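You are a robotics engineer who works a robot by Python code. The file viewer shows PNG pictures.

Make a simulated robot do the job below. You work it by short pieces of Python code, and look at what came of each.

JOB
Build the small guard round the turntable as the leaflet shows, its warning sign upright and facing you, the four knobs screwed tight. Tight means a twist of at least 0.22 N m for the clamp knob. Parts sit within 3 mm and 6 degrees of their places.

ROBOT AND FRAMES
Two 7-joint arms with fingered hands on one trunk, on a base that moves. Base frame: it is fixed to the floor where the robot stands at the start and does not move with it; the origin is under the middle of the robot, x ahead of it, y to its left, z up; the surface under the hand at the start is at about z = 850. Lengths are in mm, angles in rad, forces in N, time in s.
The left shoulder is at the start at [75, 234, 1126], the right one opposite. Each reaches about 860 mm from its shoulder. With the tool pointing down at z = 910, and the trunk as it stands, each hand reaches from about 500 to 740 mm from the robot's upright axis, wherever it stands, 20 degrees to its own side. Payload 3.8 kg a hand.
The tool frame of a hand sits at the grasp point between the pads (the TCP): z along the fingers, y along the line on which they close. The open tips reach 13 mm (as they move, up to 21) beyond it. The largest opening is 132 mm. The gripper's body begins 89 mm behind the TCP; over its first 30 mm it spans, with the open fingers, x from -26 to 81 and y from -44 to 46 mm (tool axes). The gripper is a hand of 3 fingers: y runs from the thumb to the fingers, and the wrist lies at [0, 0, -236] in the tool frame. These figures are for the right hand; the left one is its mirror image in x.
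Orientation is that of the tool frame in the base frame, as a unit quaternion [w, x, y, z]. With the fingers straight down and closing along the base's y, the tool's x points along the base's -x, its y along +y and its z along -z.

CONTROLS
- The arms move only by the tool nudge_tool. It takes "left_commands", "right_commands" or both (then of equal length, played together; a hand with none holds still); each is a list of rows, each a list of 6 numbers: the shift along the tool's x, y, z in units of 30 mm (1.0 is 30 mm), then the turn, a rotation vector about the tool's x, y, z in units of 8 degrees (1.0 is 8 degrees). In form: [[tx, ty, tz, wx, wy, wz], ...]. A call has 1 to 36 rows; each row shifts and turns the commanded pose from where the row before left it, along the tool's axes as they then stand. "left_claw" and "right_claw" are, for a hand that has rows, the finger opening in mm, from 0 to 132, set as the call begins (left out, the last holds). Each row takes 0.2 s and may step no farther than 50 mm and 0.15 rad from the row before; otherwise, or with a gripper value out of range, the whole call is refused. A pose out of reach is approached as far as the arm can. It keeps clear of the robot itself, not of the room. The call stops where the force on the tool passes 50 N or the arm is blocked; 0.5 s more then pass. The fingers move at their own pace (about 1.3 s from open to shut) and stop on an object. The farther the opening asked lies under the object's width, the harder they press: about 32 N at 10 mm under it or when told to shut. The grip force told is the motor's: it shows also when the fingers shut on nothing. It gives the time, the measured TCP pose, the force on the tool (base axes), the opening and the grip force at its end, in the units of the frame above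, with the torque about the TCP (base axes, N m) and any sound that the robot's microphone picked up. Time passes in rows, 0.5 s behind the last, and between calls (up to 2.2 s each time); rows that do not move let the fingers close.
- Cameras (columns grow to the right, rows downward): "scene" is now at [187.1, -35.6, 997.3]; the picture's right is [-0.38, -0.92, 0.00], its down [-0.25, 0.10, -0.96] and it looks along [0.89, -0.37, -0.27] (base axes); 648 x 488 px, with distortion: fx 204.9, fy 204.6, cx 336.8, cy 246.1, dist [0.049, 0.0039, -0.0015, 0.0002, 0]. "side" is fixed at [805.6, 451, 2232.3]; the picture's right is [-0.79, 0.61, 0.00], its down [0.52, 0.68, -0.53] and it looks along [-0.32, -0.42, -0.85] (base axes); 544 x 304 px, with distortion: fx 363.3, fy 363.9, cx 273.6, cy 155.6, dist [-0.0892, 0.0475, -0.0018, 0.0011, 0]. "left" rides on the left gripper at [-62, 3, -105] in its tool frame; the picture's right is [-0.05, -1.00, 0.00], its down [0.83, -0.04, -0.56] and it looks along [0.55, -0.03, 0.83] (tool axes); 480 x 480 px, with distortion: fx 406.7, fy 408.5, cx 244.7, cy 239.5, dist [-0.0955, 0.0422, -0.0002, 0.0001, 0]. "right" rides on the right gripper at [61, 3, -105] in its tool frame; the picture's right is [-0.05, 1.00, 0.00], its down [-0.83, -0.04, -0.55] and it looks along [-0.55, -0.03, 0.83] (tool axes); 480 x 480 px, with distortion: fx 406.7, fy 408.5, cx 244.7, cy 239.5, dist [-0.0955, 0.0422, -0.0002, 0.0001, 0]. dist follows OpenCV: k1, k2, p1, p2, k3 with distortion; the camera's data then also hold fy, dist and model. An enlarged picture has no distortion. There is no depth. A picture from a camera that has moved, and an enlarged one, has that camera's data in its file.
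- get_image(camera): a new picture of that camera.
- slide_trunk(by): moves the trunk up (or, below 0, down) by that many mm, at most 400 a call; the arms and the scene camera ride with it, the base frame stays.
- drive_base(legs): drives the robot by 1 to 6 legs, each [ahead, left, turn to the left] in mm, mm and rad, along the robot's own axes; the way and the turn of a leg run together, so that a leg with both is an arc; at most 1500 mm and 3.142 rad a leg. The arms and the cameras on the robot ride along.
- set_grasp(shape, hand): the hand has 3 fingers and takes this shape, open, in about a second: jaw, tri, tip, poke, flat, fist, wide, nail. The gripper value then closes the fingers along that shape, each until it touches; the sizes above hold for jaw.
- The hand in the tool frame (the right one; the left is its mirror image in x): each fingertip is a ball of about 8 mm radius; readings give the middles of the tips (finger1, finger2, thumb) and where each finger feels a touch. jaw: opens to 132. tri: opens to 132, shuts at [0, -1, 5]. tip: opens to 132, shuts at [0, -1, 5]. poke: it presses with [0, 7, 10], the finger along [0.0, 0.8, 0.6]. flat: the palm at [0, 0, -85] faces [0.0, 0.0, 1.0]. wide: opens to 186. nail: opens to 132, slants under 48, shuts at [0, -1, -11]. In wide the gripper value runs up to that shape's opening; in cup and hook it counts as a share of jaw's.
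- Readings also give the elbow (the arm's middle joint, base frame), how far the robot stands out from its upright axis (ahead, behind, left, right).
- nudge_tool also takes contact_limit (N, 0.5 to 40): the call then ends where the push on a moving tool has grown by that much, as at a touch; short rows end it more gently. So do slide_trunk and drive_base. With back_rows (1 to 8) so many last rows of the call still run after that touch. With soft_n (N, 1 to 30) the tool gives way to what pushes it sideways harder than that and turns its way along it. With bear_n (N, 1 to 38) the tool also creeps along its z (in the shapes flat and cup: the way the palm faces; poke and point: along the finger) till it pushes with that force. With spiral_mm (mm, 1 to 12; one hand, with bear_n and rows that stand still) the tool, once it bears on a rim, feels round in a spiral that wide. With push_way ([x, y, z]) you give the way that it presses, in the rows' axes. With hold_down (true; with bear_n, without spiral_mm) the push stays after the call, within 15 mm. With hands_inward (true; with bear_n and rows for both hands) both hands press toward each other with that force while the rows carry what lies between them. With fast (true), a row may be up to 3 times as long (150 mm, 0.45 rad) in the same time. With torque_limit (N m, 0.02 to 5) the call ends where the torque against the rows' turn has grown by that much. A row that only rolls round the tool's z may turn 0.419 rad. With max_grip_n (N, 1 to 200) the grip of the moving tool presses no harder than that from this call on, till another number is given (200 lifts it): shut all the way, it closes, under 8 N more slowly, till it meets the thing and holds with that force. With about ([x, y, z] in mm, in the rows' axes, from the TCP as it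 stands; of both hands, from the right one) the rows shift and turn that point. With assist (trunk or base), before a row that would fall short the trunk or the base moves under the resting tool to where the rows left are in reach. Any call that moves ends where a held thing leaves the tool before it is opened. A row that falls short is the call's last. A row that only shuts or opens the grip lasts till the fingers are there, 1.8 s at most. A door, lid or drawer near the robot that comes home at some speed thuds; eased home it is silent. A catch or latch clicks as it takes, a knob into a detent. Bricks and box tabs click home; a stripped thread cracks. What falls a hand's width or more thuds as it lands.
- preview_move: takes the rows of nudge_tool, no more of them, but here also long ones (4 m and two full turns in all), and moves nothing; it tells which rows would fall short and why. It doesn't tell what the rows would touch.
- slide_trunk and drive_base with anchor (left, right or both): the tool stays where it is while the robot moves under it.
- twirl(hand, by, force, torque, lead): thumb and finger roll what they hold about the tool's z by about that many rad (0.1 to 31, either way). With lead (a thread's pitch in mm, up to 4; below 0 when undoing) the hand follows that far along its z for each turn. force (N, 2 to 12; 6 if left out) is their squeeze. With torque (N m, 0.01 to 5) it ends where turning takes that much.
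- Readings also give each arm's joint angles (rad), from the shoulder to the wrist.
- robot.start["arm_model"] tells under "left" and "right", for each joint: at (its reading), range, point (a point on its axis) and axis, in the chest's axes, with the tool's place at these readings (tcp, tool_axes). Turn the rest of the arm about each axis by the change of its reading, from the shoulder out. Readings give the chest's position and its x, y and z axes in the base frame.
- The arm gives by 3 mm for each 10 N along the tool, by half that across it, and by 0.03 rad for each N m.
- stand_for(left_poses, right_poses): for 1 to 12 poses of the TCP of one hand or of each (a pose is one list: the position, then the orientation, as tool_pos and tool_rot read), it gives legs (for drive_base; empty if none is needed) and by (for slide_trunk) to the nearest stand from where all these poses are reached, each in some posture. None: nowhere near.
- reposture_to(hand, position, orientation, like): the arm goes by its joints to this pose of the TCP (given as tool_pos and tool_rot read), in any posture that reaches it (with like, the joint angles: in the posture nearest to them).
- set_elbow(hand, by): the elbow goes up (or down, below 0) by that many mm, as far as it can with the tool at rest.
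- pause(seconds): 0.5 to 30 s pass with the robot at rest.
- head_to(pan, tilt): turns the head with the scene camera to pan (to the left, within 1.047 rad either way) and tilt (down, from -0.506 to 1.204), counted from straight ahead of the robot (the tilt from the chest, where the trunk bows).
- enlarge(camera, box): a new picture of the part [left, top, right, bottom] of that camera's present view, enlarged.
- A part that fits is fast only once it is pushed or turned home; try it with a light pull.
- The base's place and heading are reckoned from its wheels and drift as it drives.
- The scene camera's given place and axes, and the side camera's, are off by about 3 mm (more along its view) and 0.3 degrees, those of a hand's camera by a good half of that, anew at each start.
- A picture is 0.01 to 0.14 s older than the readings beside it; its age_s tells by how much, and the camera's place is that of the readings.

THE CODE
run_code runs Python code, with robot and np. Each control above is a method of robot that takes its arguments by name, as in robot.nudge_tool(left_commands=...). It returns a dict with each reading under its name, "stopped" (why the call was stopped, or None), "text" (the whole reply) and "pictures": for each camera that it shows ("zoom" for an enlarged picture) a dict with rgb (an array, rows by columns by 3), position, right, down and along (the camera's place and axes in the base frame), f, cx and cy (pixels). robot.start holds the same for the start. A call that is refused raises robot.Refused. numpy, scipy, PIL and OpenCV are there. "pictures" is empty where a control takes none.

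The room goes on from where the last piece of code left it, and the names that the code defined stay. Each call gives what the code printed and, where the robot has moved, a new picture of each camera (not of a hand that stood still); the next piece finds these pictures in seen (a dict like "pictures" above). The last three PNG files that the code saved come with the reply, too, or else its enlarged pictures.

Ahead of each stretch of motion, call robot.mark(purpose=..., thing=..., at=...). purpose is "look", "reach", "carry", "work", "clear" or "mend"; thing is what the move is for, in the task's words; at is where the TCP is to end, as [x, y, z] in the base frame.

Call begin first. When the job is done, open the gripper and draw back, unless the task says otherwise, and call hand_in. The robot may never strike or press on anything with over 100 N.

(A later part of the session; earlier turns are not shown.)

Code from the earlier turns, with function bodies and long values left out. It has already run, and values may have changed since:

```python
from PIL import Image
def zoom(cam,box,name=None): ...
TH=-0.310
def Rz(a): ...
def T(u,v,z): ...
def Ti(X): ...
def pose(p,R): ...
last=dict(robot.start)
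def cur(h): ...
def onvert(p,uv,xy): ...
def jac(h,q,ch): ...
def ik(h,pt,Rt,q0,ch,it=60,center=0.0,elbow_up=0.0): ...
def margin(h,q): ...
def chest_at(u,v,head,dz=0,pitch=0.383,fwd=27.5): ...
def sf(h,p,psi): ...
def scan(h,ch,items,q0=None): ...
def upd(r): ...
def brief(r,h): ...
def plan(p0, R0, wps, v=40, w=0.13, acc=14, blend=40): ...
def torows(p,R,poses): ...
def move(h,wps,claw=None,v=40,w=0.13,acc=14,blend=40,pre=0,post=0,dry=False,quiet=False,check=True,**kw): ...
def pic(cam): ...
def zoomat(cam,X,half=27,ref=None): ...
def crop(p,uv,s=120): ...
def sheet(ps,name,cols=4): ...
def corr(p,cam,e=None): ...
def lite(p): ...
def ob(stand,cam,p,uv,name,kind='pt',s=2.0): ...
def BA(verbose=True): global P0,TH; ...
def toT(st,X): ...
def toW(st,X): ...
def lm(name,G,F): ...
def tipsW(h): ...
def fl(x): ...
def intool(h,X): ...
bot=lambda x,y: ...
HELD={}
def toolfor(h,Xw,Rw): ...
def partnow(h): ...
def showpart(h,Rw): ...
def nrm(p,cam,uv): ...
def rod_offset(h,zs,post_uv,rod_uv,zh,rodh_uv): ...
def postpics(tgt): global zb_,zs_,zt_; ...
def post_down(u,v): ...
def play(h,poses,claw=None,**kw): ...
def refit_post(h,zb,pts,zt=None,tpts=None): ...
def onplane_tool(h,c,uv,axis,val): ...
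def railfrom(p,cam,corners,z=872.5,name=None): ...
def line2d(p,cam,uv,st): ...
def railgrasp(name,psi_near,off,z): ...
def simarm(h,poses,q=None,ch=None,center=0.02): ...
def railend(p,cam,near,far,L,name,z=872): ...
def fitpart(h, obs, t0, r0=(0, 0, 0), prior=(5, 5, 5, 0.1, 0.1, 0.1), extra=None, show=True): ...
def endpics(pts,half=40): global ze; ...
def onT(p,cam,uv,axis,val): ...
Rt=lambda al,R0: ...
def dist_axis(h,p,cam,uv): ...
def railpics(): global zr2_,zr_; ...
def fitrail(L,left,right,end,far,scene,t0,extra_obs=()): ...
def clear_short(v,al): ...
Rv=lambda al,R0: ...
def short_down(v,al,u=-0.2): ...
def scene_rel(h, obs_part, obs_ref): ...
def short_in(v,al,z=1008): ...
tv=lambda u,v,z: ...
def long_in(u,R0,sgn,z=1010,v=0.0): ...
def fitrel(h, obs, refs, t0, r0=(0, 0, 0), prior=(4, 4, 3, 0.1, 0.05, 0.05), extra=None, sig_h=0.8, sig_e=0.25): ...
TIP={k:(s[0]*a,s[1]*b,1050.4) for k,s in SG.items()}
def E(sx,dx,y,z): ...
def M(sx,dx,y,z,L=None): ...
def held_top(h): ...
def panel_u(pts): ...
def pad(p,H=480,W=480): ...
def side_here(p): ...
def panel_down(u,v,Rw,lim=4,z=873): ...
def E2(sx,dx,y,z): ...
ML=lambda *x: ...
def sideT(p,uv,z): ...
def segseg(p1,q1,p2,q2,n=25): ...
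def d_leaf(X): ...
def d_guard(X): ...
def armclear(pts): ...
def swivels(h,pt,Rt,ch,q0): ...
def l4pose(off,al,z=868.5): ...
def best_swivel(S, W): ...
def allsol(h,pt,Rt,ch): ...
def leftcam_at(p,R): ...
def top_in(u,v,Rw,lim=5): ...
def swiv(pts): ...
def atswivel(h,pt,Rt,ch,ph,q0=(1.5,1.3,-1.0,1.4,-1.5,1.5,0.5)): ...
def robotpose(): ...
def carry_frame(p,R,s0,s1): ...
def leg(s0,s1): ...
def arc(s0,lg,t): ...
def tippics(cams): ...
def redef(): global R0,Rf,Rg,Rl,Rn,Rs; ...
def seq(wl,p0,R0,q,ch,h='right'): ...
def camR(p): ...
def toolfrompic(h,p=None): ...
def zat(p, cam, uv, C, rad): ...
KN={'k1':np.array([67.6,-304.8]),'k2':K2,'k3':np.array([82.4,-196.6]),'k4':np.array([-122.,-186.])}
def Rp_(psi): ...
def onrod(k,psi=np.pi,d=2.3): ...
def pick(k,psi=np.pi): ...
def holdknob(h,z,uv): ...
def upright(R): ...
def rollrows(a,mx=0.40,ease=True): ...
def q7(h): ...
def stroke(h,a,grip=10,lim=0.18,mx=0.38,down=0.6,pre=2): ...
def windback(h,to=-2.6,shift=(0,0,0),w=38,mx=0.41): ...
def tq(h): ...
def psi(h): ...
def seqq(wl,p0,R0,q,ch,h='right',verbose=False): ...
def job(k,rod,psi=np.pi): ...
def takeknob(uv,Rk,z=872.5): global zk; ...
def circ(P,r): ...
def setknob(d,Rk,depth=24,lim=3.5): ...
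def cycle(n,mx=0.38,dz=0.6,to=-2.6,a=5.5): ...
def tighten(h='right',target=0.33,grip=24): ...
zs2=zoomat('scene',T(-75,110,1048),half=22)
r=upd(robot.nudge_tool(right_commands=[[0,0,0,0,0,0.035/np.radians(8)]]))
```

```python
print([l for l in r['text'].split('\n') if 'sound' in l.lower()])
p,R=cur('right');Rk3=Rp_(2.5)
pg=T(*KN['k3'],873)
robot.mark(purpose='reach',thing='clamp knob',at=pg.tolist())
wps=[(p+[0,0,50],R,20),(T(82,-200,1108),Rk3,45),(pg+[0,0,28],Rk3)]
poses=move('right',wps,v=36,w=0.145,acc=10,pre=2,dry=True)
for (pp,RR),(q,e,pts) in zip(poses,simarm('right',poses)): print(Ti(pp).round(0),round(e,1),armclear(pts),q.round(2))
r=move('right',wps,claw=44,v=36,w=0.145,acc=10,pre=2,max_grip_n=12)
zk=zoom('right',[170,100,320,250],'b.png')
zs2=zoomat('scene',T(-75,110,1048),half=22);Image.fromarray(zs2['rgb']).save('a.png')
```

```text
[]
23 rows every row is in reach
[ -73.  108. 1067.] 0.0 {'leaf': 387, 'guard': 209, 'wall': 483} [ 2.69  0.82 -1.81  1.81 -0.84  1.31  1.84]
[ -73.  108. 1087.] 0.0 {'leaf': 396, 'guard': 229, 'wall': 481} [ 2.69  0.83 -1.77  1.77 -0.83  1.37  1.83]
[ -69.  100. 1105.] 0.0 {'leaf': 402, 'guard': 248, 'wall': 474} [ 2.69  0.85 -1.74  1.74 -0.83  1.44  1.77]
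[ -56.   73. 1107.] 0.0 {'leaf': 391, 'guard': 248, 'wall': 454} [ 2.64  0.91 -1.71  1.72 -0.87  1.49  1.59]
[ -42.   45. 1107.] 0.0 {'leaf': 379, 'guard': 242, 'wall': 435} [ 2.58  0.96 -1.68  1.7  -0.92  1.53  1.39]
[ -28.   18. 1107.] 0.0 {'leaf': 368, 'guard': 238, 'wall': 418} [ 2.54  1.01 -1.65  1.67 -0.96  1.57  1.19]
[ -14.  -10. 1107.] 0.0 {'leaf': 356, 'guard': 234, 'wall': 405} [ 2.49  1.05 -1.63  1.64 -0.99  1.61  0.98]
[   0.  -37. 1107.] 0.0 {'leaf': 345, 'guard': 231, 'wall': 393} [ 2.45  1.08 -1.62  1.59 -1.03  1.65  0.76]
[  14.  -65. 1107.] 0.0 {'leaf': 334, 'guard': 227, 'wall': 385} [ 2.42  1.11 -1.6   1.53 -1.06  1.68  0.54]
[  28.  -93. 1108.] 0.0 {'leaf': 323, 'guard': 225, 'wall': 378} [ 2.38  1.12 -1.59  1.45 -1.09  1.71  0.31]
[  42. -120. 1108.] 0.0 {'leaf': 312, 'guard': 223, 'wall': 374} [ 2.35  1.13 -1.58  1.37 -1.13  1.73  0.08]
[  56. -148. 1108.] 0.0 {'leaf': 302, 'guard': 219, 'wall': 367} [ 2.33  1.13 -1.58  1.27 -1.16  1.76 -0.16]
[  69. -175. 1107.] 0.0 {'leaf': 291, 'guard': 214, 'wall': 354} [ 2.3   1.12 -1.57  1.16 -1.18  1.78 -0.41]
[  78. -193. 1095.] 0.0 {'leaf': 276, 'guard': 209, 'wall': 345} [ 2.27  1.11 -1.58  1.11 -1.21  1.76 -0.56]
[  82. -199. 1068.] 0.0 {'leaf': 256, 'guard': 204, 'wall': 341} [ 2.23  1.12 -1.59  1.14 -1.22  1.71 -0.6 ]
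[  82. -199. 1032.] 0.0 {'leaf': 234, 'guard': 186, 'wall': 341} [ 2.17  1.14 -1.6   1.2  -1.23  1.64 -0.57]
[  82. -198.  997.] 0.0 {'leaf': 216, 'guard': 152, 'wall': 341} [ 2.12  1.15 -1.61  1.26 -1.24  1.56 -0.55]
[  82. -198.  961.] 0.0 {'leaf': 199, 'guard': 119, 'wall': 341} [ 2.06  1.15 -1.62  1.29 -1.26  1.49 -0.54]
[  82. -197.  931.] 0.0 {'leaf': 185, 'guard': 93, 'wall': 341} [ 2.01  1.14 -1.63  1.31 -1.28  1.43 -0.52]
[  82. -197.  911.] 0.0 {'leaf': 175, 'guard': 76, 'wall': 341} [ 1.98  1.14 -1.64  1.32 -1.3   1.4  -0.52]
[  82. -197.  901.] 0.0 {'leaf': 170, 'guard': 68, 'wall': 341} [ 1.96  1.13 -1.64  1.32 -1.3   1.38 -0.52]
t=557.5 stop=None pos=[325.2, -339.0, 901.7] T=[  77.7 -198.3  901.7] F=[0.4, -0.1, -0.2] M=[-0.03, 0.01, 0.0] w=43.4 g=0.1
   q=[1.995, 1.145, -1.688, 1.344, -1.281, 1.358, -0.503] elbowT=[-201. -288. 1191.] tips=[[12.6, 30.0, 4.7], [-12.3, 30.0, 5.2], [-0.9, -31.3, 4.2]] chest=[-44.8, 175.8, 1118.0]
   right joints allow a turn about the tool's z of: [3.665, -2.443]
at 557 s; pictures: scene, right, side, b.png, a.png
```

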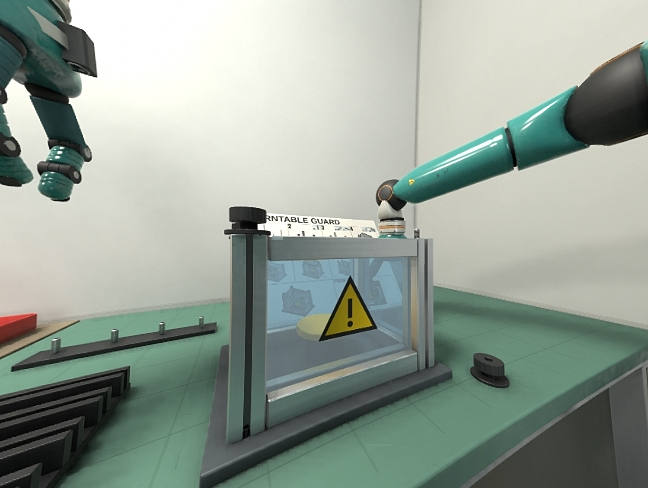

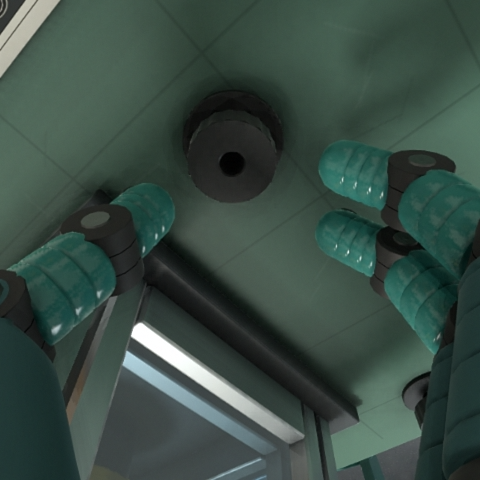

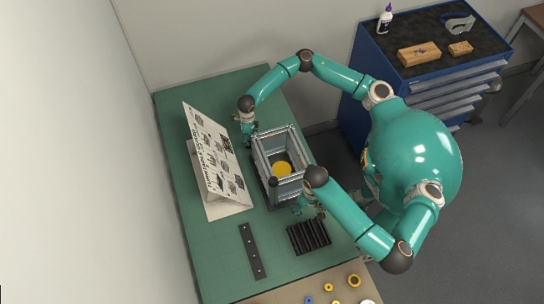

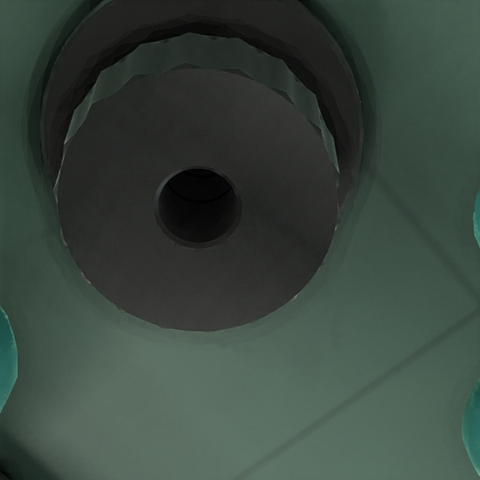

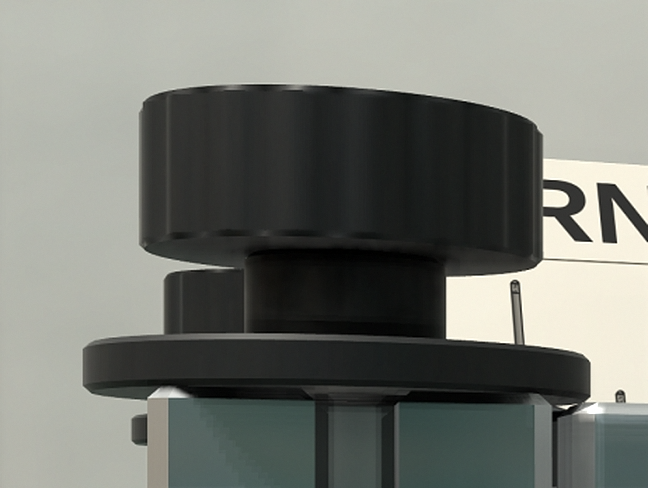

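```python
def takeknob(uv,Rk,cmd,z=872.5):
    global zk
    X=onT(zk,'right',uv,2,874);print(X)
    pg=T(X[0],X[1],z)+Rk[:,1]*0.8
    robot.mark(purpose='reach',thing='clamp knob',at=pg.tolist())
    lag=cmd-cur('right')[0];pg=pg-0.6*lag
    r=move('right',[(pg+[0,0,16],Rk),(pg,Rk)],v=5,acc=3,contact_limit=4)
    if not r['stopped']:
        r=upd(robot.nudge_tool(right_commands=[[0.]*6]*3,right_claw=0,max_grip_n=12));brief(r,'right')
    zk=zoom('right',[160,130,330,300],'b.png')
takeknob((198.5,207),Rk3,pg+[0,0,28])
```

```text
[  83.35 -195.28  874.  ]
t=559.2 stop=None pos=[328.5, -338.0, 874.1] T=[  80.5 -196.3  874.1] F=[-0.1, -0.3, 0.1] M=[0.02, 0.0, -0.02] w=43.4 g=0.0
   q=[1.944, 1.119, -1.691, 1.328, -1.3, 1.309, -0.511] elbowT=[-197. -285. 1179.] tips=[[12.6, 30.0, 4.7], [-12.3, 30.0, 5.2], [-0.9, -31.3, 4.2]] chest=[-44.7, 175.8, 1118.0]
   right joints allow a turn about the tool's z of: [3.665, -2.443]
t=560.9 stop=None pos=[328.4, -338.2, 874.4] T=[  80.5 -196.5  874.4] F=[0.7, -1.0, 0.0] M=[-0.01, 0.0, -0.05] w=24.1 g=11.6
   q=[1.944, 1.119, -1.691, 1.328, -1.3, 1.309, -0.511] elbowT=[-197. -287. 1181.] tips=[[12.2, 20.5, 5.1], [-12.0, 19.3, 4.3], [-0.2, -19.1, 4.4]] chest=[-44.7, 175.8, 1118.0]
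   right_touch: [[8.0, 17.3, 5.0], [-8.0, 14.3, 5.0], [0.4, -12.8, 4.8]]
   right joints allow a turn about the tool's z of: [3.665, -2.443]
at 561 s; pictures: scene, right, side, b.png
```

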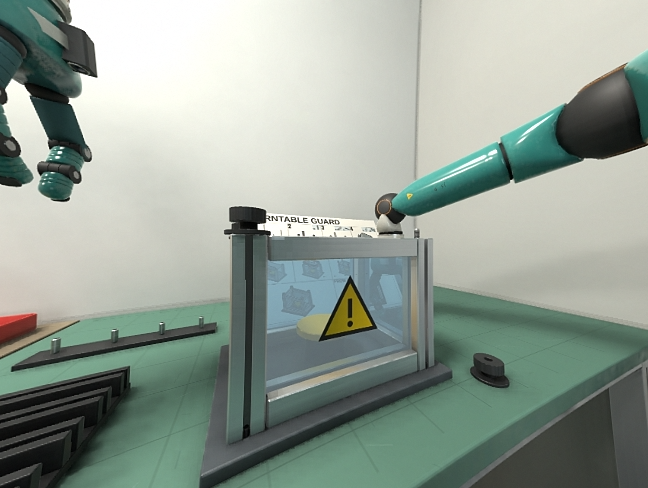

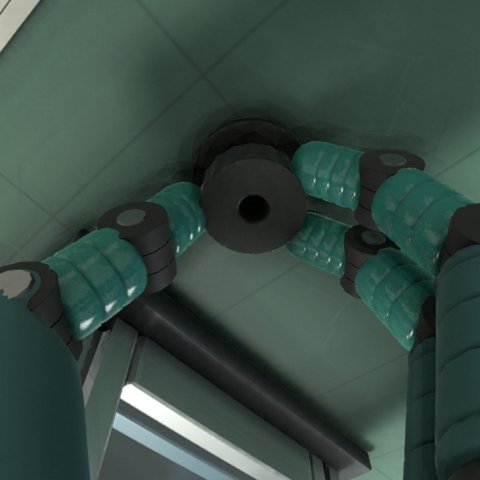

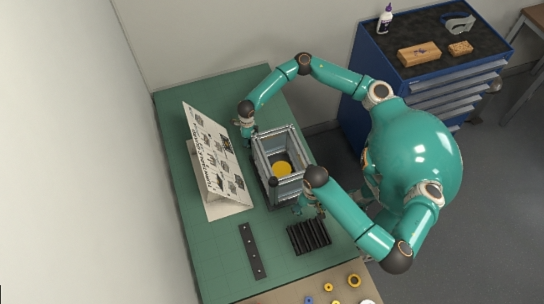

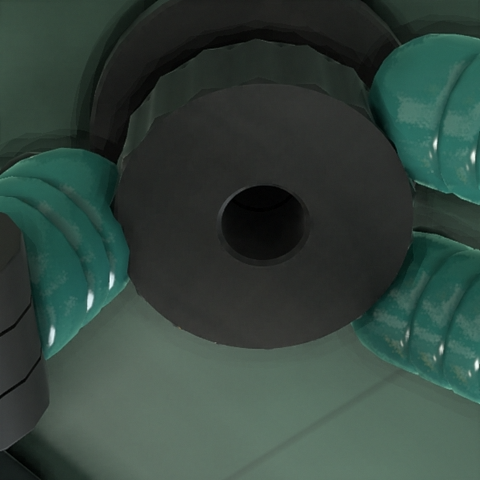

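```python
holdknob('right',zk,(264,225))
p,R=cur('right');RC=Rp_(4.75)
pf,Rf_=toolfor('right',T(*TIP['C'][:2],1059),RC)
wps=[(T(82,-198,950),Rp_(2.75),20),(T(80,-196,1106),Rp_(3.85),35),(T(*Ti(pf)[:2],1106),Rf_,16),(pf,Rf_)]
poses=move('right',wps,v=28,w=0.145,acc=7,dry=True)
for (pp,RR),(q,e,pts) in zip(poses,simarm('right',poses)): print(Ti(pp).round(0),Ti(pp+RR@[84,0,-105]).round(0),round(e,1),armclear(pts),q.round(2))
```

```text
held [ 2.51  3.28 24.41] [ 1.77 -0.93 -0.  ]
21 rows every row is in reach
[  81. -197.  881.] [ 149. -245.  986.] 0.0 {'leaf': 162, 'guard': 53, 'wall': 342} [ 1.95  1.12 -1.68  1.33 -1.3   1.33 -0.53]
[  81. -197.  895.] [ 151. -243. 1000.] 0.0 {'leaf': 168, 'guard': 63, 'wall': 342} [ 1.97  1.13 -1.67  1.33 -1.3   1.35 -0.58]
[  81. -197.  915.] [ 155. -238. 1020.] 0.0 {'leaf': 178, 'guard': 79, 'wall': 342} [ 1.99  1.14 -1.65  1.32 -1.29  1.4  -0.65]
[  82. -198.  941.] [ 159. -232. 1046.] 0.0 {'leaf': 190, 'guard': 102, 'wall': 341} [ 2.03  1.15 -1.63  1.31 -1.27  1.45 -0.76]
[  82. -198.  964.] [ 162. -222. 1069.] 0.0 {'leaf': 201, 'guard': 122, 'wall': 341} [ 2.06  1.15 -1.61  1.29 -1.27  1.5  -0.88]
[  82. -198.  983.] [ 165. -211. 1088.] 0.0 {'leaf': 210, 'guard': 140, 'wall': 341} [ 2.08  1.15 -1.59  1.27 -1.26  1.54 -1.03]
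[  81. -197. 1003.] [ 165. -199. 1108.] 0.0 {'leaf': 220, 'guard': 158, 'wall': 342} [ 2.11  1.15 -1.58  1.25 -1.26  1.59 -1.17]
[  81. -197. 1023.] [ 164. -187. 1128.] 0.0 {'leaf': 230, 'guard': 177, 'wall': 342} [ 2.13  1.15 -1.56  1.23 -1.25  1.63 -1.32]
[  81. -197. 1043.] [ 162. -175. 1148.] 0.0 {'leaf': 241, 'guard': 191, 'wall': 342} [ 2.16  1.14 -1.55  1.2  -1.25  1.67 -1.47]
[  81. -197. 1062.] [ 158. -164. 1167.] 0.0 {'leaf': 253, 'guard': 199, 'wall': 342} [ 2.19  1.13 -1.53  1.16 -1.25  1.72 -1.62]
[  80. -196. 1082.] [ 152. -153. 1187.] 0.0 {'leaf': 266, 'guard': 203, 'wall': 343} [ 2.22  1.12 -1.52  1.12 -1.24  1.76 -1.78]
[  80. -193. 1097.] [ 145. -140. 1202.] 0.0 {'leaf': 277, 'guard': 204, 'wall': 343} [ 2.24  1.1  -1.51  1.09 -1.24  1.79 -1.92]
[  79. -185. 1105.] [ 136. -124. 1210.] 0.0 {'leaf': 283, 'guard': 205, 'wall': 344} [ 2.25  1.09 -1.51  1.09 -1.24  1.81 -2.04]
[  78. -173. 1106.] [ 126. -104. 1211.] 0.0 {'leaf': 285, 'guard': 204, 'wall': 345} [ 2.26  1.08 -1.5   1.11 -1.23  1.81 -2.15]
[  76. -160. 1106.] [ 115.  -85. 1211.] 0.0 {'leaf': 286, 'guard': 203, 'wall': 347} [ 2.26  1.07 -1.49  1.14 -1.23  1.8  -2.25]
[  75. -147. 1106.] [ 102.  -68. 1211.] 0.0 {'leaf': 287, 'guard': 201, 'wall': 348} [ 2.26  1.06 -1.48  1.16 -1.23  1.8  -2.35]
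[  74. -134. 1106.] [  90.  -52. 1211.] 0.0 {'leaf': 288, 'guard': 200, 'wall': 350} [ 2.26  1.05 -1.47  1.18 -1.22  1.8  -2.46]
[  73. -121. 1106.] [  77.  -37. 1211.] 0.0 {'leaf': 288, 'guard': 198, 'wall': 351} [ 2.26  1.04 -1.46  1.2  -1.22  1.8  -2.56]
[  72. -113. 1102.] [  69.  -29. 1207.] 0.0 {'leaf': 286, 'guard': 196, 'wall': 352} [ 2.26  1.03 -1.45  1.22 -1.22  1.79 -2.62]
[  72. -113. 1090.] [  68.  -29. 1195.] 0.0 {'leaf': 278, 'guard': 194, 'wall': 352} [ 2.24  1.04 -1.46  1.25 -1.22  1.76 -2.62]
[  72. -113. 1083.] [  68.  -29. 1188.] 0.0 {'leaf': 274, 'guard': 193, 'wall': 352} [ 2.23  1.04 -1.46  1.26 -1.22  1.75 -2.61]
at 561 s; pictures: scene, side
```

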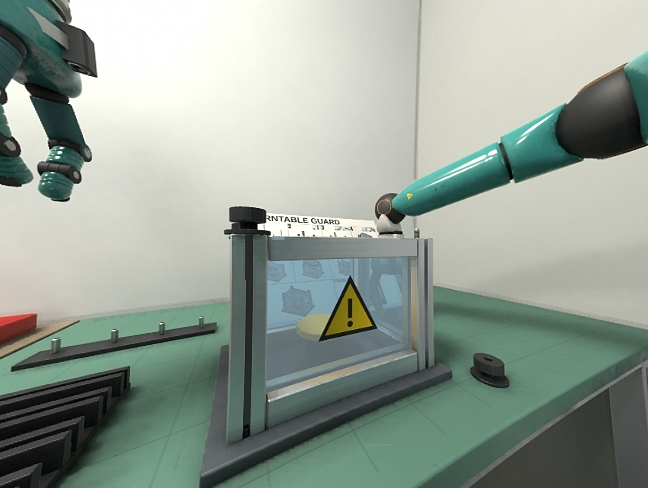

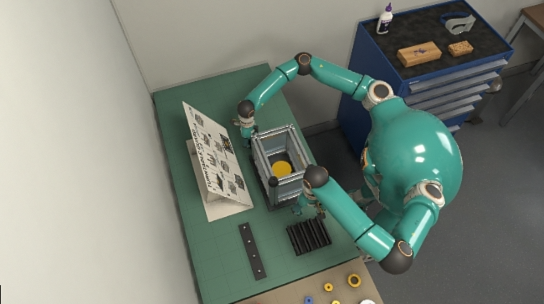

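```python
HELD['right']=(np.array([1.8,2.0,24.4]),HELD['right'][1])
pf,Rf_=toolfor('right',T(*TIP['C'][:2],1059),RC)
wps=[(T(82,-198,950),Rp_(2.75),20),(T(80,-196,1106),Rp_(3.85),35),(T(*Ti(pf)[:2],1106),Rf_,16),(pf,Rf_)]
robot.mark(purpose='carry',thing='clamp knob',at=(pf-[0,0,18]).tolist())
r=move('right',wps,v=28,w=0.145,acc=7)
showpart('right',RC);print('lag',Rz(-TH)@(pf-cur('right')[0]))
zs2=zoomat('scene',T(75,-110,1058),half=12);Image.fromarray(zs2['rgb']).save('b.png')
zk=zoom('right',[110,50,390,330],'c.png')
```

```text
t=565.5 stop=None pos=[347.1, -254.7, 1084.3] T=[  71.5 -111.4 1084.3] F=[-0.3, 0.0, -0.7] M=[0.01, -0.01, 0.01] w=24.0 g=11.8
   q=[2.211, 1.042, -1.41, 1.267, -1.251, 1.773, -2.597] elbowT=[-188. -247. 1248.] tips=[[12.2, 20.5, 5.1], [-12.0, 19.3, 4.3], [-0.2, -19.1, 4.4]] chest=[-43.7, 174.6, 1116.1]
   right_touch: [[8.4, 17.0, 5.0], [-8.2, 13.6, 4.9], [-0.2, -12.9, 4.1]]
   right joints allow a turn about the tool's z of: [5.934, -0.349]
part T [  73.59 -109.53 1059.91] rot err mrad (table axes) [ 0.  -3.8 -1.4]
lag [ 1.41 -0.32 -0.91]
at 566 s; pictures: scene, right, side, b.png, c.png
```

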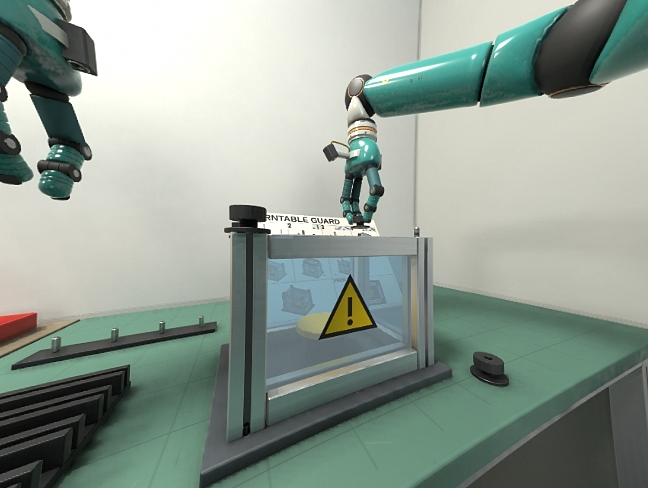

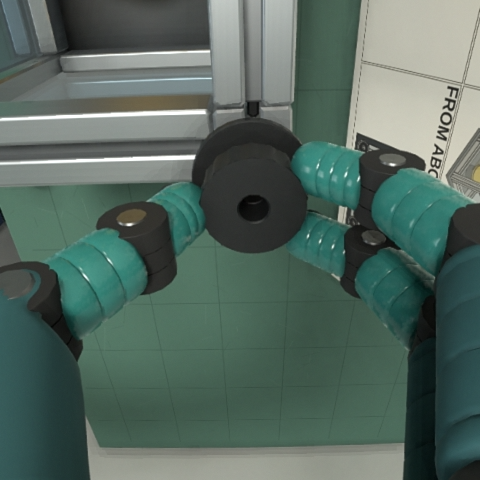

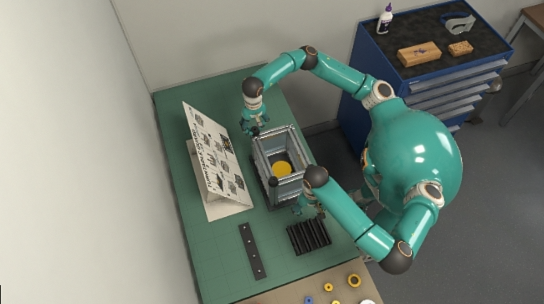

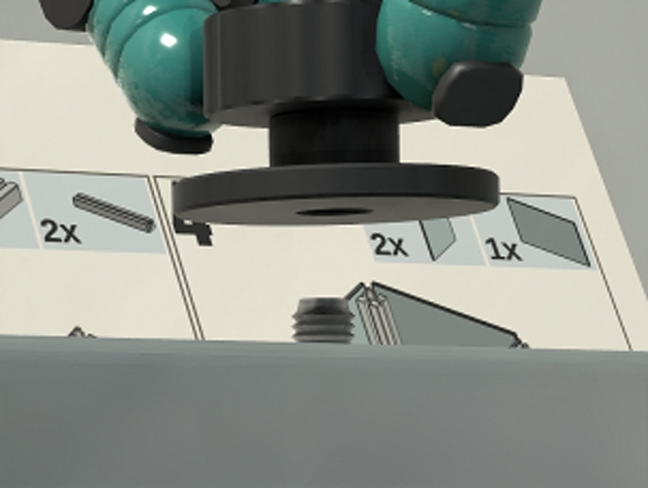

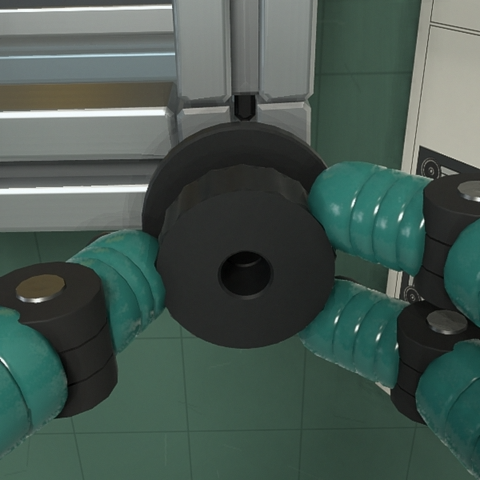

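```python
tipS=onT(zs2,'scene',(323,299),0,75);hS=onT(zs2,'scene',(334.5,212),0,74);print('scene tip',tipS,'hole',hS,[onT(zs2,'scene',uv,0,74).round(1) for uv in [(172,200),(499,200)]])
zb_=1050.6+hS[2]-tipS[2];print(zb_)
print('right hole',onT(zk,'right',(245.5,276),2,zb_+24).round(2),'post edge',[onT(zk,'right',uv,2,1035.5).round(1) for uv in [(178,107),(310,101)]],'slot',onT(zk,'right',(244,104),2,1035.5).round(1))
print('right rail',[onT(zk,'right',uv,2,1034.5).round(1) for uv in [(130,110),(110,231)]],'far rail',[onT(zk,'right',uv,2,1034.5).round(1) for uv in [(173,20),(317,20)]])
```

```text
scene tip [  75.   -109.88 1050.75] hole [  74.   -110.91 1061.43] [array([  74. ,  -87.9, 1062. ]), array([  74. , -135.4, 1063.9])]
1061.2769488328513
right hole [  74.24 -109.69 1085.28] post edge [array([  60.4,  -94.9, 1035.5]), array([  89.5,  -94. , 1035.5])] slot [  75.   -94.4 1035.5]
right rail [array([  49.6,  -95.6, 1034.5]), array([  41.8, -125.1, 1034.5])] far rail [array([  60.4,  -77.3, 1034.5]), array([  90.3,  -77.8, 1034.5])]
at 566 s; pictures: none, as the robot has not moved
```

```python
r=setknob((0.2,0.7),RC,depth=25)
zs2=zoomat('scene',T(75,-110,1058),half=12);Image.fromarray(zs2['rgb']).save('b.png')
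zk=zoom('right',[110,50,390,330],'c.png')
```

```text
t=568.2 stop=stopped in row 11 (right hand): the force on the tool changed by as much as was asked; the commanded pose now lies on the row's line, as far along as the tool got pos=[348.4, -255.8, 1064.6] T=[  73.1 -112.1 1064.6] F=[1.3, -1.4, 1.4] M=[-0.02, -0.02, -0.01] w=24.0 g=11.7
   q=[2.175, 1.044, -1.41, 1.29, -1.262, 1.744, -2.588] elbowT=[-184. -250. 1242.] tips=[[11.5, 21.6, 4.4], [-12.0, 19.3, 4.3], [-0.2, -19.1, 4.4]] chest=[-43.6, 174.5, 1116.1]
   right_touch: [[8.1, 17.8, 4.5], [-7.8, 14.0, 5.5], [0.0, -12.9, 3.8]]
   right joints allow a turn about the tool's z of: [5.76, -0.349]
   stopped in row 11 (right hand): the force on the tool changed by as much as was asked; the commanded pose now lies on the row's line, as far along as the tool got
moved [  1.58  -0.63 -19.7 ] F table [ 1.68 -0.91  1.4 ]
at 568 s; pictures: scene, right, side, b.png, c.png
```

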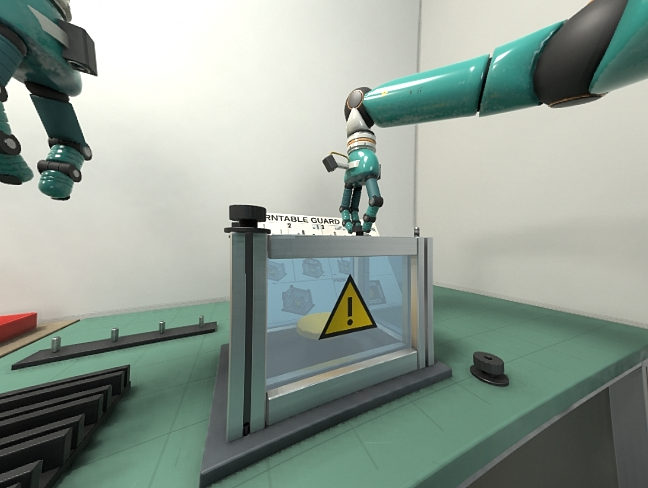

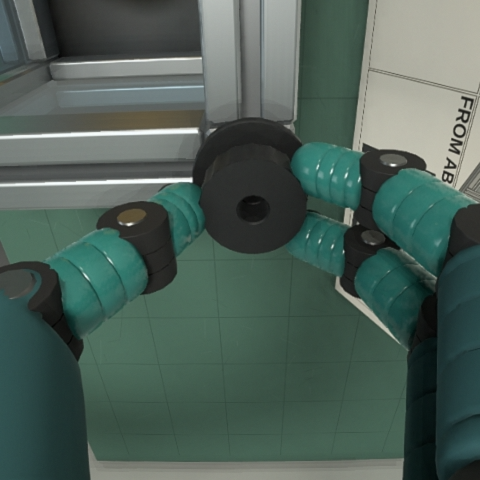

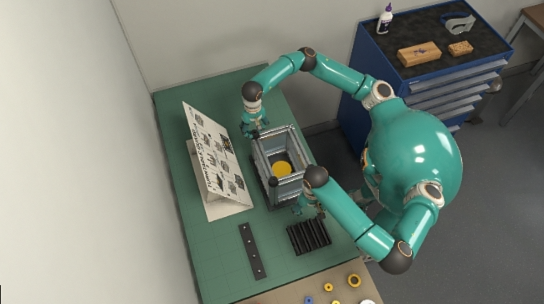

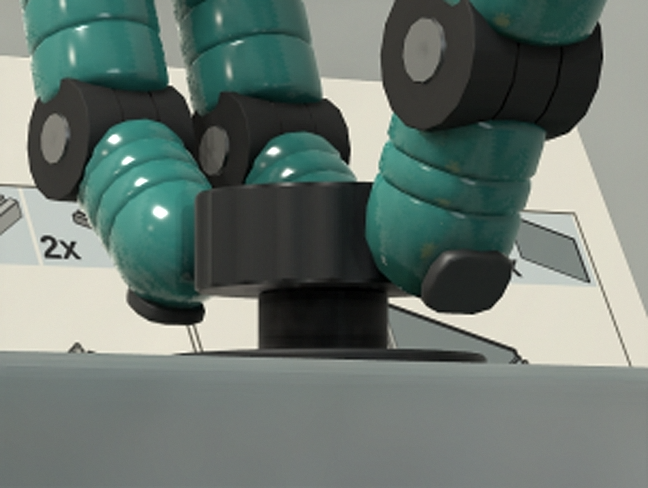

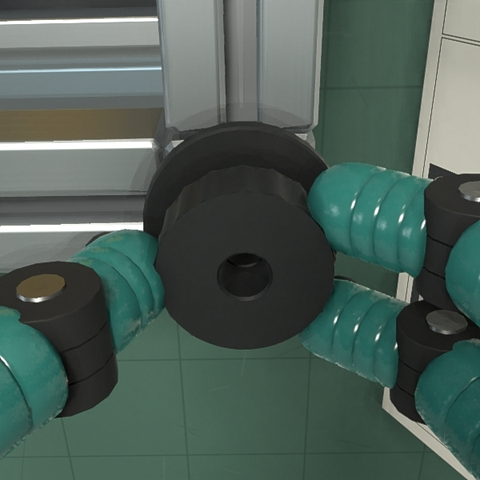

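```python
robot.mark(purpose='work',thing='clamp knob',at=(cur('right')[0]-[0,0,5]).tolist())
rows=rollrows(5.5,0.36);print(robot.preview_move(right_commands=rows)['text'].split('\n')[0])
q0=q7('right');r=upd(robot.nudge_tool(right_commands=rows,bear_n=2,torque_limit=0.18,about=[1.8,2.0,0.0]));brief(r,'right');print('turned',q7('right')-q0)
zs2=zoomat('scene',T(75,-110,1058),half=12);Image.fromarray(zs2['rgb']).save('b.png')
```

```text
every row is in reach
t=572.2 stop=None pos=[349.1, -257.3, 1062.4] T=[  74.3 -113.2 1062.4] F=[2.6, -1.0, 1.8] M=[0.03, -0.03, 0.0] w=24.1 g=11.9
   q=[2.388, 1.037, -1.798, 1.281, -1.047, 1.571, 2.833] elbowT=[-200. -235. 1282.] tips=[[11.5, 21.6, 4.4], [-12.0, 19.3, 4.3], [-0.2, -19.1, 4.4]] chest=[-43.5, 174.6, 1116.1]
   right_touch: [[7.7, 16.6, 4.1], [-7.8, 15.6, 5.2], [0.9, -12.8, 4.0]]
   right joints allow a turn about the tool's z of: [0.175, -5.934]
turned 5.421
at 572 s; pictures: scene, right, side, b.png
```

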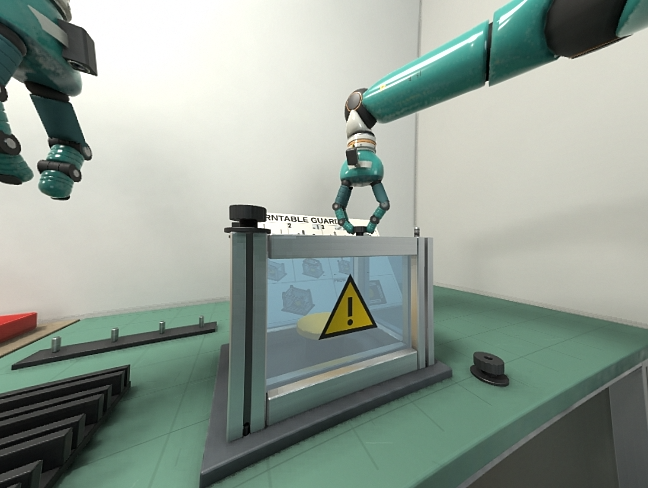

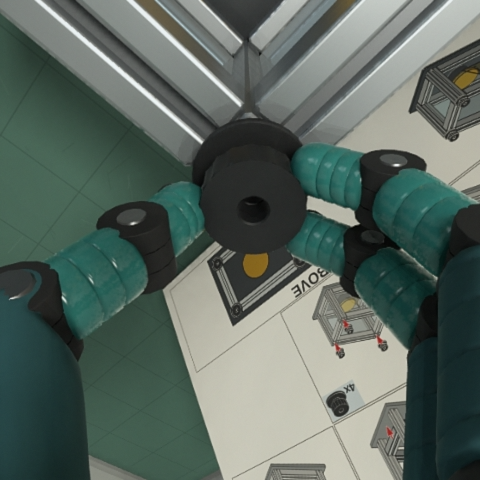

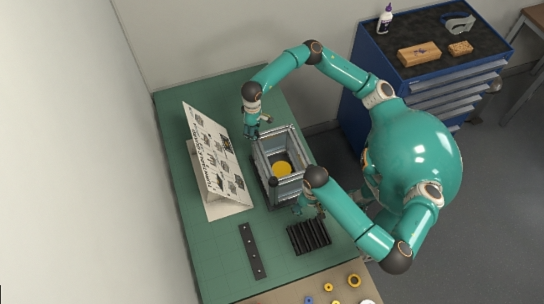

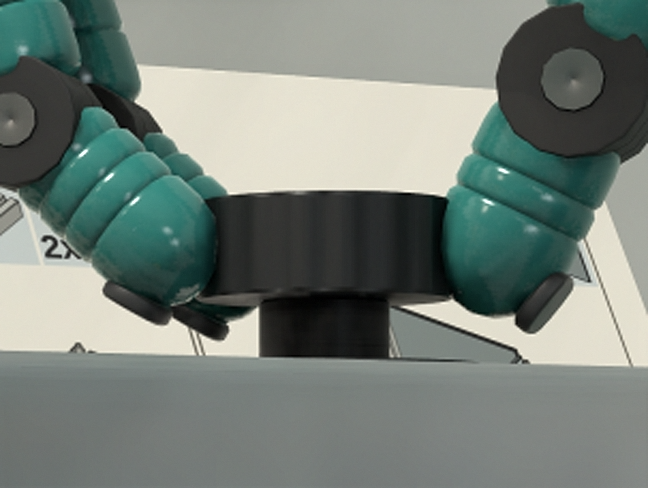

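```python
p,R=cur('right')
windback('right',to=-2.55,shift=R@np.array([1.8,1.7,0])+np.array([0.4,-0.15,-0.6]))
r=stroke('right',5.45,down=0,grip=10)
if not r['stopped']: r=cycle(2,to=-2.55,a=5.45)
zs2=zoomat('scene',T(75,-110,1058),half=12);Image.fromarray(zs2['rgb']).save('b.png')
```

```text
t=577.3 stop=None pos=[350.0, -254.2, 1061.4] T=[  74.1 -110.  1061.4] F=[-0.4, -0.6, 0.4] M=[0.0, 0.0, -0.02] w=36.6 g=0.2
   q=[2.087, 1.021, -1.257, 1.288, -1.349, 1.813, -2.616] elbowT=[-176. -252. 1220.] tips=[[11.8, 26.8, 5.5], [-11.3, 27.1, 4.9], [-0.5, -27.7, 4.1]] chest=[-43.6, 174.6, 1115.9]
   right joints allow a turn about the tool's z of: [5.76, -0.349]
t=582.1 stop=None pos=[349.8, -255.4, 1060.9] T=[  74.3 -111.2 1060.9] F=[-1.9, -0.1, 0.2] M=[0.0, -0.01, 0.02] w=23.2 g=9.5
   q=[2.36, 1.033, -1.759, 1.288, -1.075, 1.583, 2.754] elbowT=[-198. -236. 1283.] tips=[[11.5, 21.0, 5.2], [-11.9, 20.5, 5.2], [-0.2, -21.0, 4.6]] chest=[-44.9, 175.3, 1118.7]
   right_touch: [[9.2, 14.1, 4.6], [-8.0, 15.5, 5.3], [-1.5, -13.1, 3.9]]
   right joints allow a turn about the tool's z of: [0.349, -5.76]
turned 5.37
t=586.8 stop=None pos=[351.3, -254.3, 1060.4] T=[  75.4 -109.7 1060.4] F=[-0.5, -0.8, -0.3] M=[0.0, 0.0, 0.0] w=38.1 g=0.1
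   q=[2.112, 1.03, -1.292, 1.293, -1.332, 1.798, -2.628] elbowT=[-179. -251. 1224.] tips=[[12.3, 27.0, 6.4], [-11.9, 26.5, 4.7], [-0.5, -28.1, 3.5]] chest=[-43.6, 176.2, 1114.2]
   right joints allow a turn about the tool's z of: [5.76, -0.349]
t=591.4 stop=None pos=[350.3, -256.3, 1060.5] T=[  75.1 -111.9 1060.5] F=[0.5, -1.3, 0.4] M=[0.04, -0.02, 0.01] w=24.5 g=7.5
   q=[2.34, 1.035, -1.737, 1.29, -1.089, 1.588, 2.742] elbowT=[-193. -238. 1279.] tips=[[12.0, 20.5, 5.9], [-11.6, 20.2, 4.2], [0.2, -20.6, 4.2]] chest=[-43.6, 175.5, 1118.4]
   right_touch: [[7.7, 15.7, 6.7], [-9.0, 14.7, 5.1], [1.6, -13.6, 3.9]]
   right joints allow a turn about the tool's z of: [0.349, -5.76]
turned 5.37
t=596.1 stop=None pos=[348.3, -254.2, 1061.1] T=[  72.5 -110.6 1061.1] F=[-0.3, -0.3, 0.0] M=[0.02, 0.03, -0.01] w=37.3 g=0.0
   q=[2.08, 1.021, -1.265, 1.29, -1.347, 1.805, -2.625] elbowT=[-178. -254. 1227.] tips=[[12.1, 26.3, 5.5], [-12.1, 26.6, 5.3], [-0.4, -28.8, 3.9]] chest=[-43.6, 175.6, 1118.0]
   right joints allow a turn about the tool's z of: [5.76, -0.349]
t=600.5 stop=None pos=[350.7, -255.6, 1059.8] T=[  75.2 -111.1 1059.8] F=[-0.2, -1.8, -0.2] M=[-0.02, 0.0, 0.05] w=22.3 g=9.5
   q=[2.354, 1.031, -1.756, 1.286, -1.077, 1.585, 2.742] elbowT=[-194. -236. 1279.] tips=[[12.1, 19.6, 4.8], [-12.3, 19.5, 4.9], [-0.5, -20.1, 3.6]] chest=[-43.7, 174.1, 1117.6]
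   right_touch: [[7.5, 14.1, 4.6], [-9.1, 14.0, 4.9], [-0.3, -14.6, 3.9]]
   right joints allow a turn about the tool's z of: [0.349, -5.76]
turned 5.37
at 600 s; pictures: scene, right, side, b.png
```

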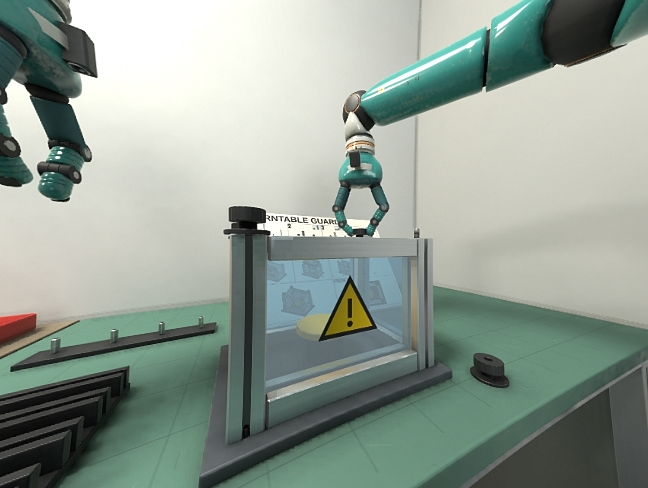

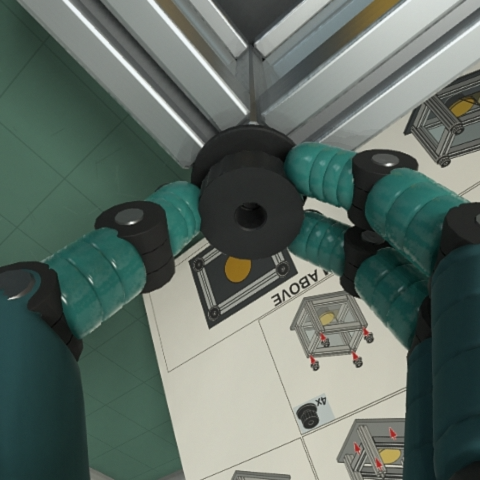

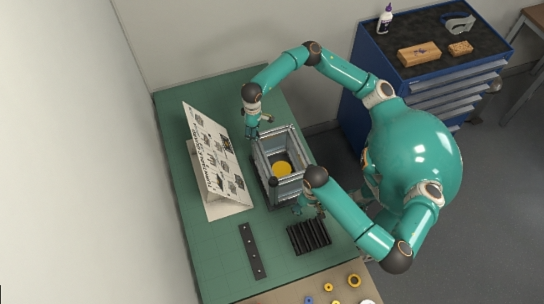

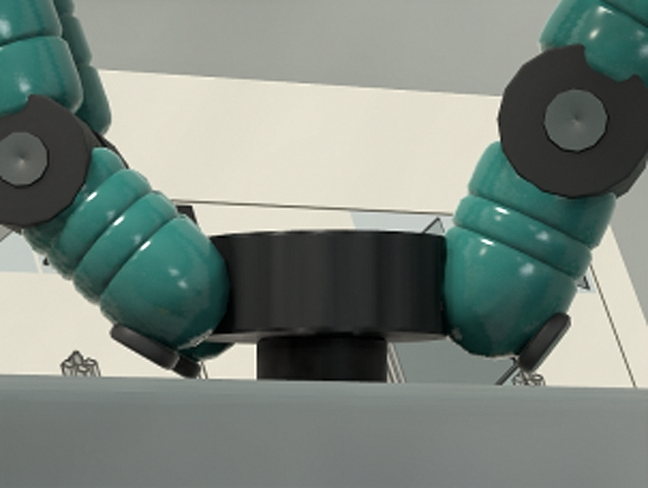

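```python
r=cycle(1,mx=0.22,dz=0.6,to=-2.55,a=4.95)
if r['stopped']: r=tighten(target=0.37)
print([l for l in r['text'].split('\n') if 'sound' in l.lower()])
```

```text
t=605.2 stop=None pos=[351.1, -255.8, 1060.2] T=[  75.7 -111.2 1060.2] F=[0.2, -0.2, 0.4] M=[0.02, 0.01, -0.02] w=39.1 g=0.1
   q=[2.082, 1.021, -1.25, 1.286, -1.356, 1.815, -2.627] elbowT=[-180. -251. 1218.] tips=[[11.8, 27.3, 5.7], [-12.1, 26.9, 4.2], [0.3, -28.6, 4.0]] chest=[-43.7, 174.3, 1116.0]
   right joints allow a turn about the tool's z of: [5.76, -0.349]
t=611.2 stop=stopped in row 25 (right hand): the torque grew by the amount asked; the commanded pose is now the measured one pos=[350.2, -254.6, 1058.5] T=[  74.4 -110.3 1058.5] F=[-0.5, -1.4, -0.7] M=[0.0, 0.03, 0.08] w=25.1 g=9.8
   q=[2.306, 1.045, -1.646, 1.293, -1.138, 1.632, 1.916] elbowT=[-189. -242. 1262.] tips=[[11.6, 18.6, 5.2], [-12.0, 19.3, 5.1], [-0.3, -21.4, 3.2]] chest=[-43.8, 174.1, 1115.6]
   right_touch: [[8.5, 12.9, 4.1], [-9.2, 13.8, 5.3], [-0.6, -15.0, 3.8]]
   right joints allow a turn about the tool's z of: [1.396, -4.887]
   stopped in row 25 (right hand): the torque grew by the amount asked; the commanded pose is now the measured one
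turned 4.54
start torque 0.11
t=614.7 stop=stopped in row 6 (right hand): the torque grew by the amount asked; the commanded pose is now the measured one pos=[350.0, -254.5, 1058.3] T=[  74.2 -110.3 1058.3] F=[-0.1, -1.2, 1.3] M=[0.03, -0.02, 0.3] w=23.8 g=23.5
   q=[2.313, 1.047, -1.66, 1.295, -1.126, 1.623, 2.114] elbowT=[-190. -243. 1266.] tips=[[12.0, 16.6, 5.2], [-11.9, 18.8, 4.1], [-0.5, -21.2, 2.8]] chest=[-43.8, 174.1, 1115.6]
   right_touch: [[8.7, 12.7, 5.8], [-9.1, 14.1, 4.7], [1.1, -15.3, 3.4]]
   right joints allow a turn about the tool's z of: [0.873, -5.061]
   stopped in row 6 (right hand): the torque grew by the amount asked; the commanded pose is now the measured one
turned 0.20331677615632504
[]
at 615 s; pictures: scene, right, side
```

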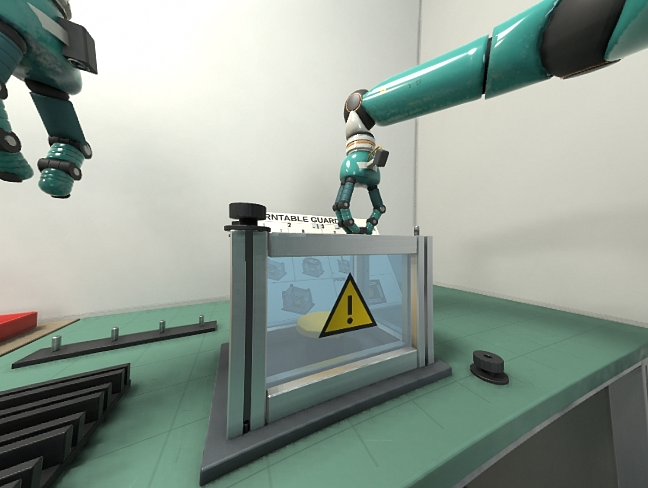

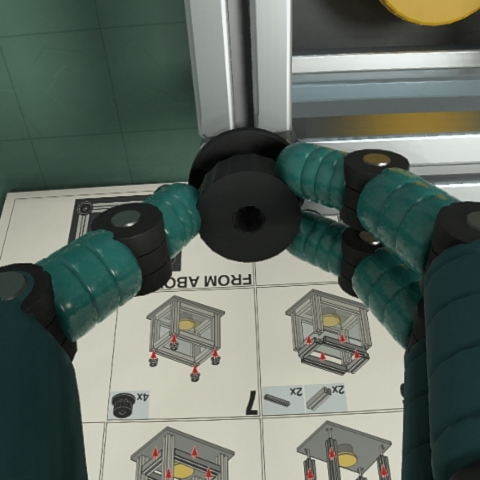

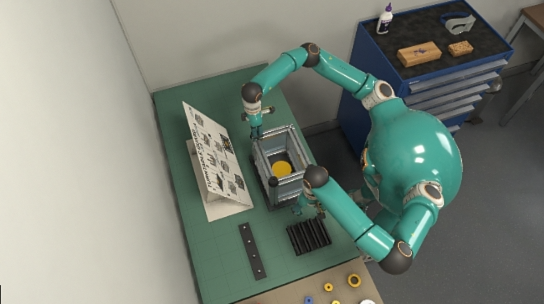

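```python
p,R=cur('right');Rk4=Rp_(1.9)
pg=T(*KN['k4'],873)
robot.mark(purpose='reach',thing='clamp knob',at=pg.tolist())
wps=[(p+[0,0,50],R,20),(T(-124,-190,1108),Rk4,45),(pg+[0,0,28],Rk4)]
poses=move('right',wps,v=36,w=0.145,acc=10,pre=2,dry=True)
S=simarm('right',poses)
for (pp,RR),(q,e,pts) in zip(poses,S): print(Ti(pp).round(0),round(e,1),armclear(pts),q.round(2))
assert min(armclear(x[2])['guard'] for x in S)>30
r=move('right',wps,claw=44,v=36,w=0.145,acc=10,pre=2,max_grip_n=12)
zk=zoom('right',[170,100,320,250],'b.png')
zs2=zoomat('scene',T(75,-110,1058),half=12);Image.fromarray(zs2['rgb']).save('a.png')
```

```text
25 rows every row is in reach
[  74. -110. 1068.] 0.0 {'leaf': 262, 'guard': 197, 'wall': 349} [ 2.33  1.04 -1.66  1.28 -1.12  1.64  2.11]
[  74. -110. 1088.] 0.0 {'leaf': 275, 'guard': 205, 'wall': 349} [ 2.35  1.03 -1.65  1.24 -1.11  1.68  2.09]
[  70. -112. 1107.] 0.0 {'leaf': 291, 'guard': 210, 'wall': 353} [ 2.38  1.04 -1.64  1.22 -1.1   1.72  2.04]
[  55. -118. 1108.] 0.0 {'leaf': 302, 'guard': 218, 'wall': 368} [ 2.38  1.09 -1.62  1.3  -1.11  1.73  1.93]
[  40. -124. 1108.] 0.0 {'leaf': 314, 'guard': 225, 'wall': 372} [ 2.38  1.14 -1.61  1.37 -1.11  1.73  1.82]
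[  25. -130. 1108.] 0.0 {'leaf': 325, 'guard': 230, 'wall': 359} [ 2.38  1.19 -1.59  1.45 -1.11  1.74  1.7 ]
[  10. -136. 1108.] 0.0 {'leaf': 337, 'guard': 234, 'wall': 348} [ 2.37  1.24 -1.57  1.51 -1.11  1.74  1.58]
[  -5. -142. 1108.] 0.0 {'leaf': 349, 'guard': 237, 'wall': 337} [ 2.37  1.29 -1.55  1.58 -1.11  1.75  1.45]
[ -20. -148. 1108.] 0.0 {'leaf': 361, 'guard': 240, 'wall': 327} [ 2.36  1.34 -1.53  1.64 -1.11  1.76  1.33]
[ -35. -154. 1108.] 0.0 {'leaf': 374, 'guard': 244, 'wall': 318} [ 2.36  1.39 -1.51  1.7  -1.1   1.77  1.2 ]
[ -50. -160. 1108.] 0.0 {'leaf': 387, 'guard': 247, 'wall': 309} [ 2.35  1.44 -1.49  1.75 -1.1   1.78  1.07]
[ -65. -166. 1108.] 0.0 {'leaf': 399, 'guard': 250, 'wall': 301} [ 2.35  1.48 -1.47  1.8  -1.09  1.79  0.93]
[ -81. -173. 1108.] 0.0 {'leaf': 412, 'guard': 254, 'wall': 294} [ 2.34  1.53 -1.45  1.85 -1.08  1.8   0.8 ]
[ -96. -179. 1108.] 0.0 {'leaf': 426, 'guard': 255, 'wall': 287} [ 2.34  1.58 -1.43  1.9  -1.07  1.81  0.66]
[-110. -184. 1107.] 0.0 {'leaf': 438, 'guard': 256, 'wall': 281} [ 2.33  1.63 -1.41  1.94 -1.07  1.82  0.52]
[-120. -188. 1095.] 0.0 {'leaf': 441, 'guard': 245, 'wall': 275} [ 2.3   1.67 -1.41  2.   -1.07  1.79  0.43]
[-124. -189. 1068.] 0.0 {'leaf': 431, 'guard': 220, 'wall': 271} [ 2.25  1.7  -1.42  2.06 -1.11  1.73  0.4 ]
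[-123. -188. 1032.] 0.0 {'leaf': 414, 'guard': 185, 'wall': 267} [ 2.19  1.71 -1.46  2.12 -1.16  1.64  0.4 ]
[-123. -188.  996.] 0.0 {'leaf': 396, 'guard': 151, 'wall': 265} [ 2.12  1.71 -1.49  2.17 -1.22  1.55  0.42]
[-123. -187.  961.] 0.0 {'leaf': 379, 'guard': 118, 'wall': 263} [ 2.05  1.71 -1.53  2.2  -1.29  1.46  0.43]
[-122. -186.  931.] 0.0 {'leaf': 364, 'guard': 91, 'wall': 262} [ 1.99  1.69 -1.56  2.22 -1.36  1.39  0.45]
[-122. -186.  911.] 0.0 {'leaf': 355, 'guard': 74, 'wall': 262} [ 1.95  1.68 -1.58  2.23 -1.4   1.35  0.46]
[-122. -186.  901.] 0.0 {'leaf': 350, 'guard': 66, 'wall': 262} [ 1.93  1.67 -1.58  2.23 -1.43  1.32  0.47]
t=621.0 stop=None pos=[140.3, -261.2, 903.1] T=[-122.3 -183.7  903.1] F=[0.3, -0.3, -0.6] M=[-0.03, 0.01, 0.01] w=44.0 g=0.0
   q=[1.927, 1.663, -1.574, 2.232, -1.421, 1.332, 0.482] elbowT=[-341. -371. 1205.] tips=[[12.2, 30.9, 5.8], [-12.3, 29.6, 6.8], [-0.1, -31.3, 3.6]] chest=[-43.9, 174.3, 1116.1]
   right joints allow a turn about the tool's z of: [2.443, -3.491]
at 621 s; pictures: scene, right, side, b.png, a.png
```

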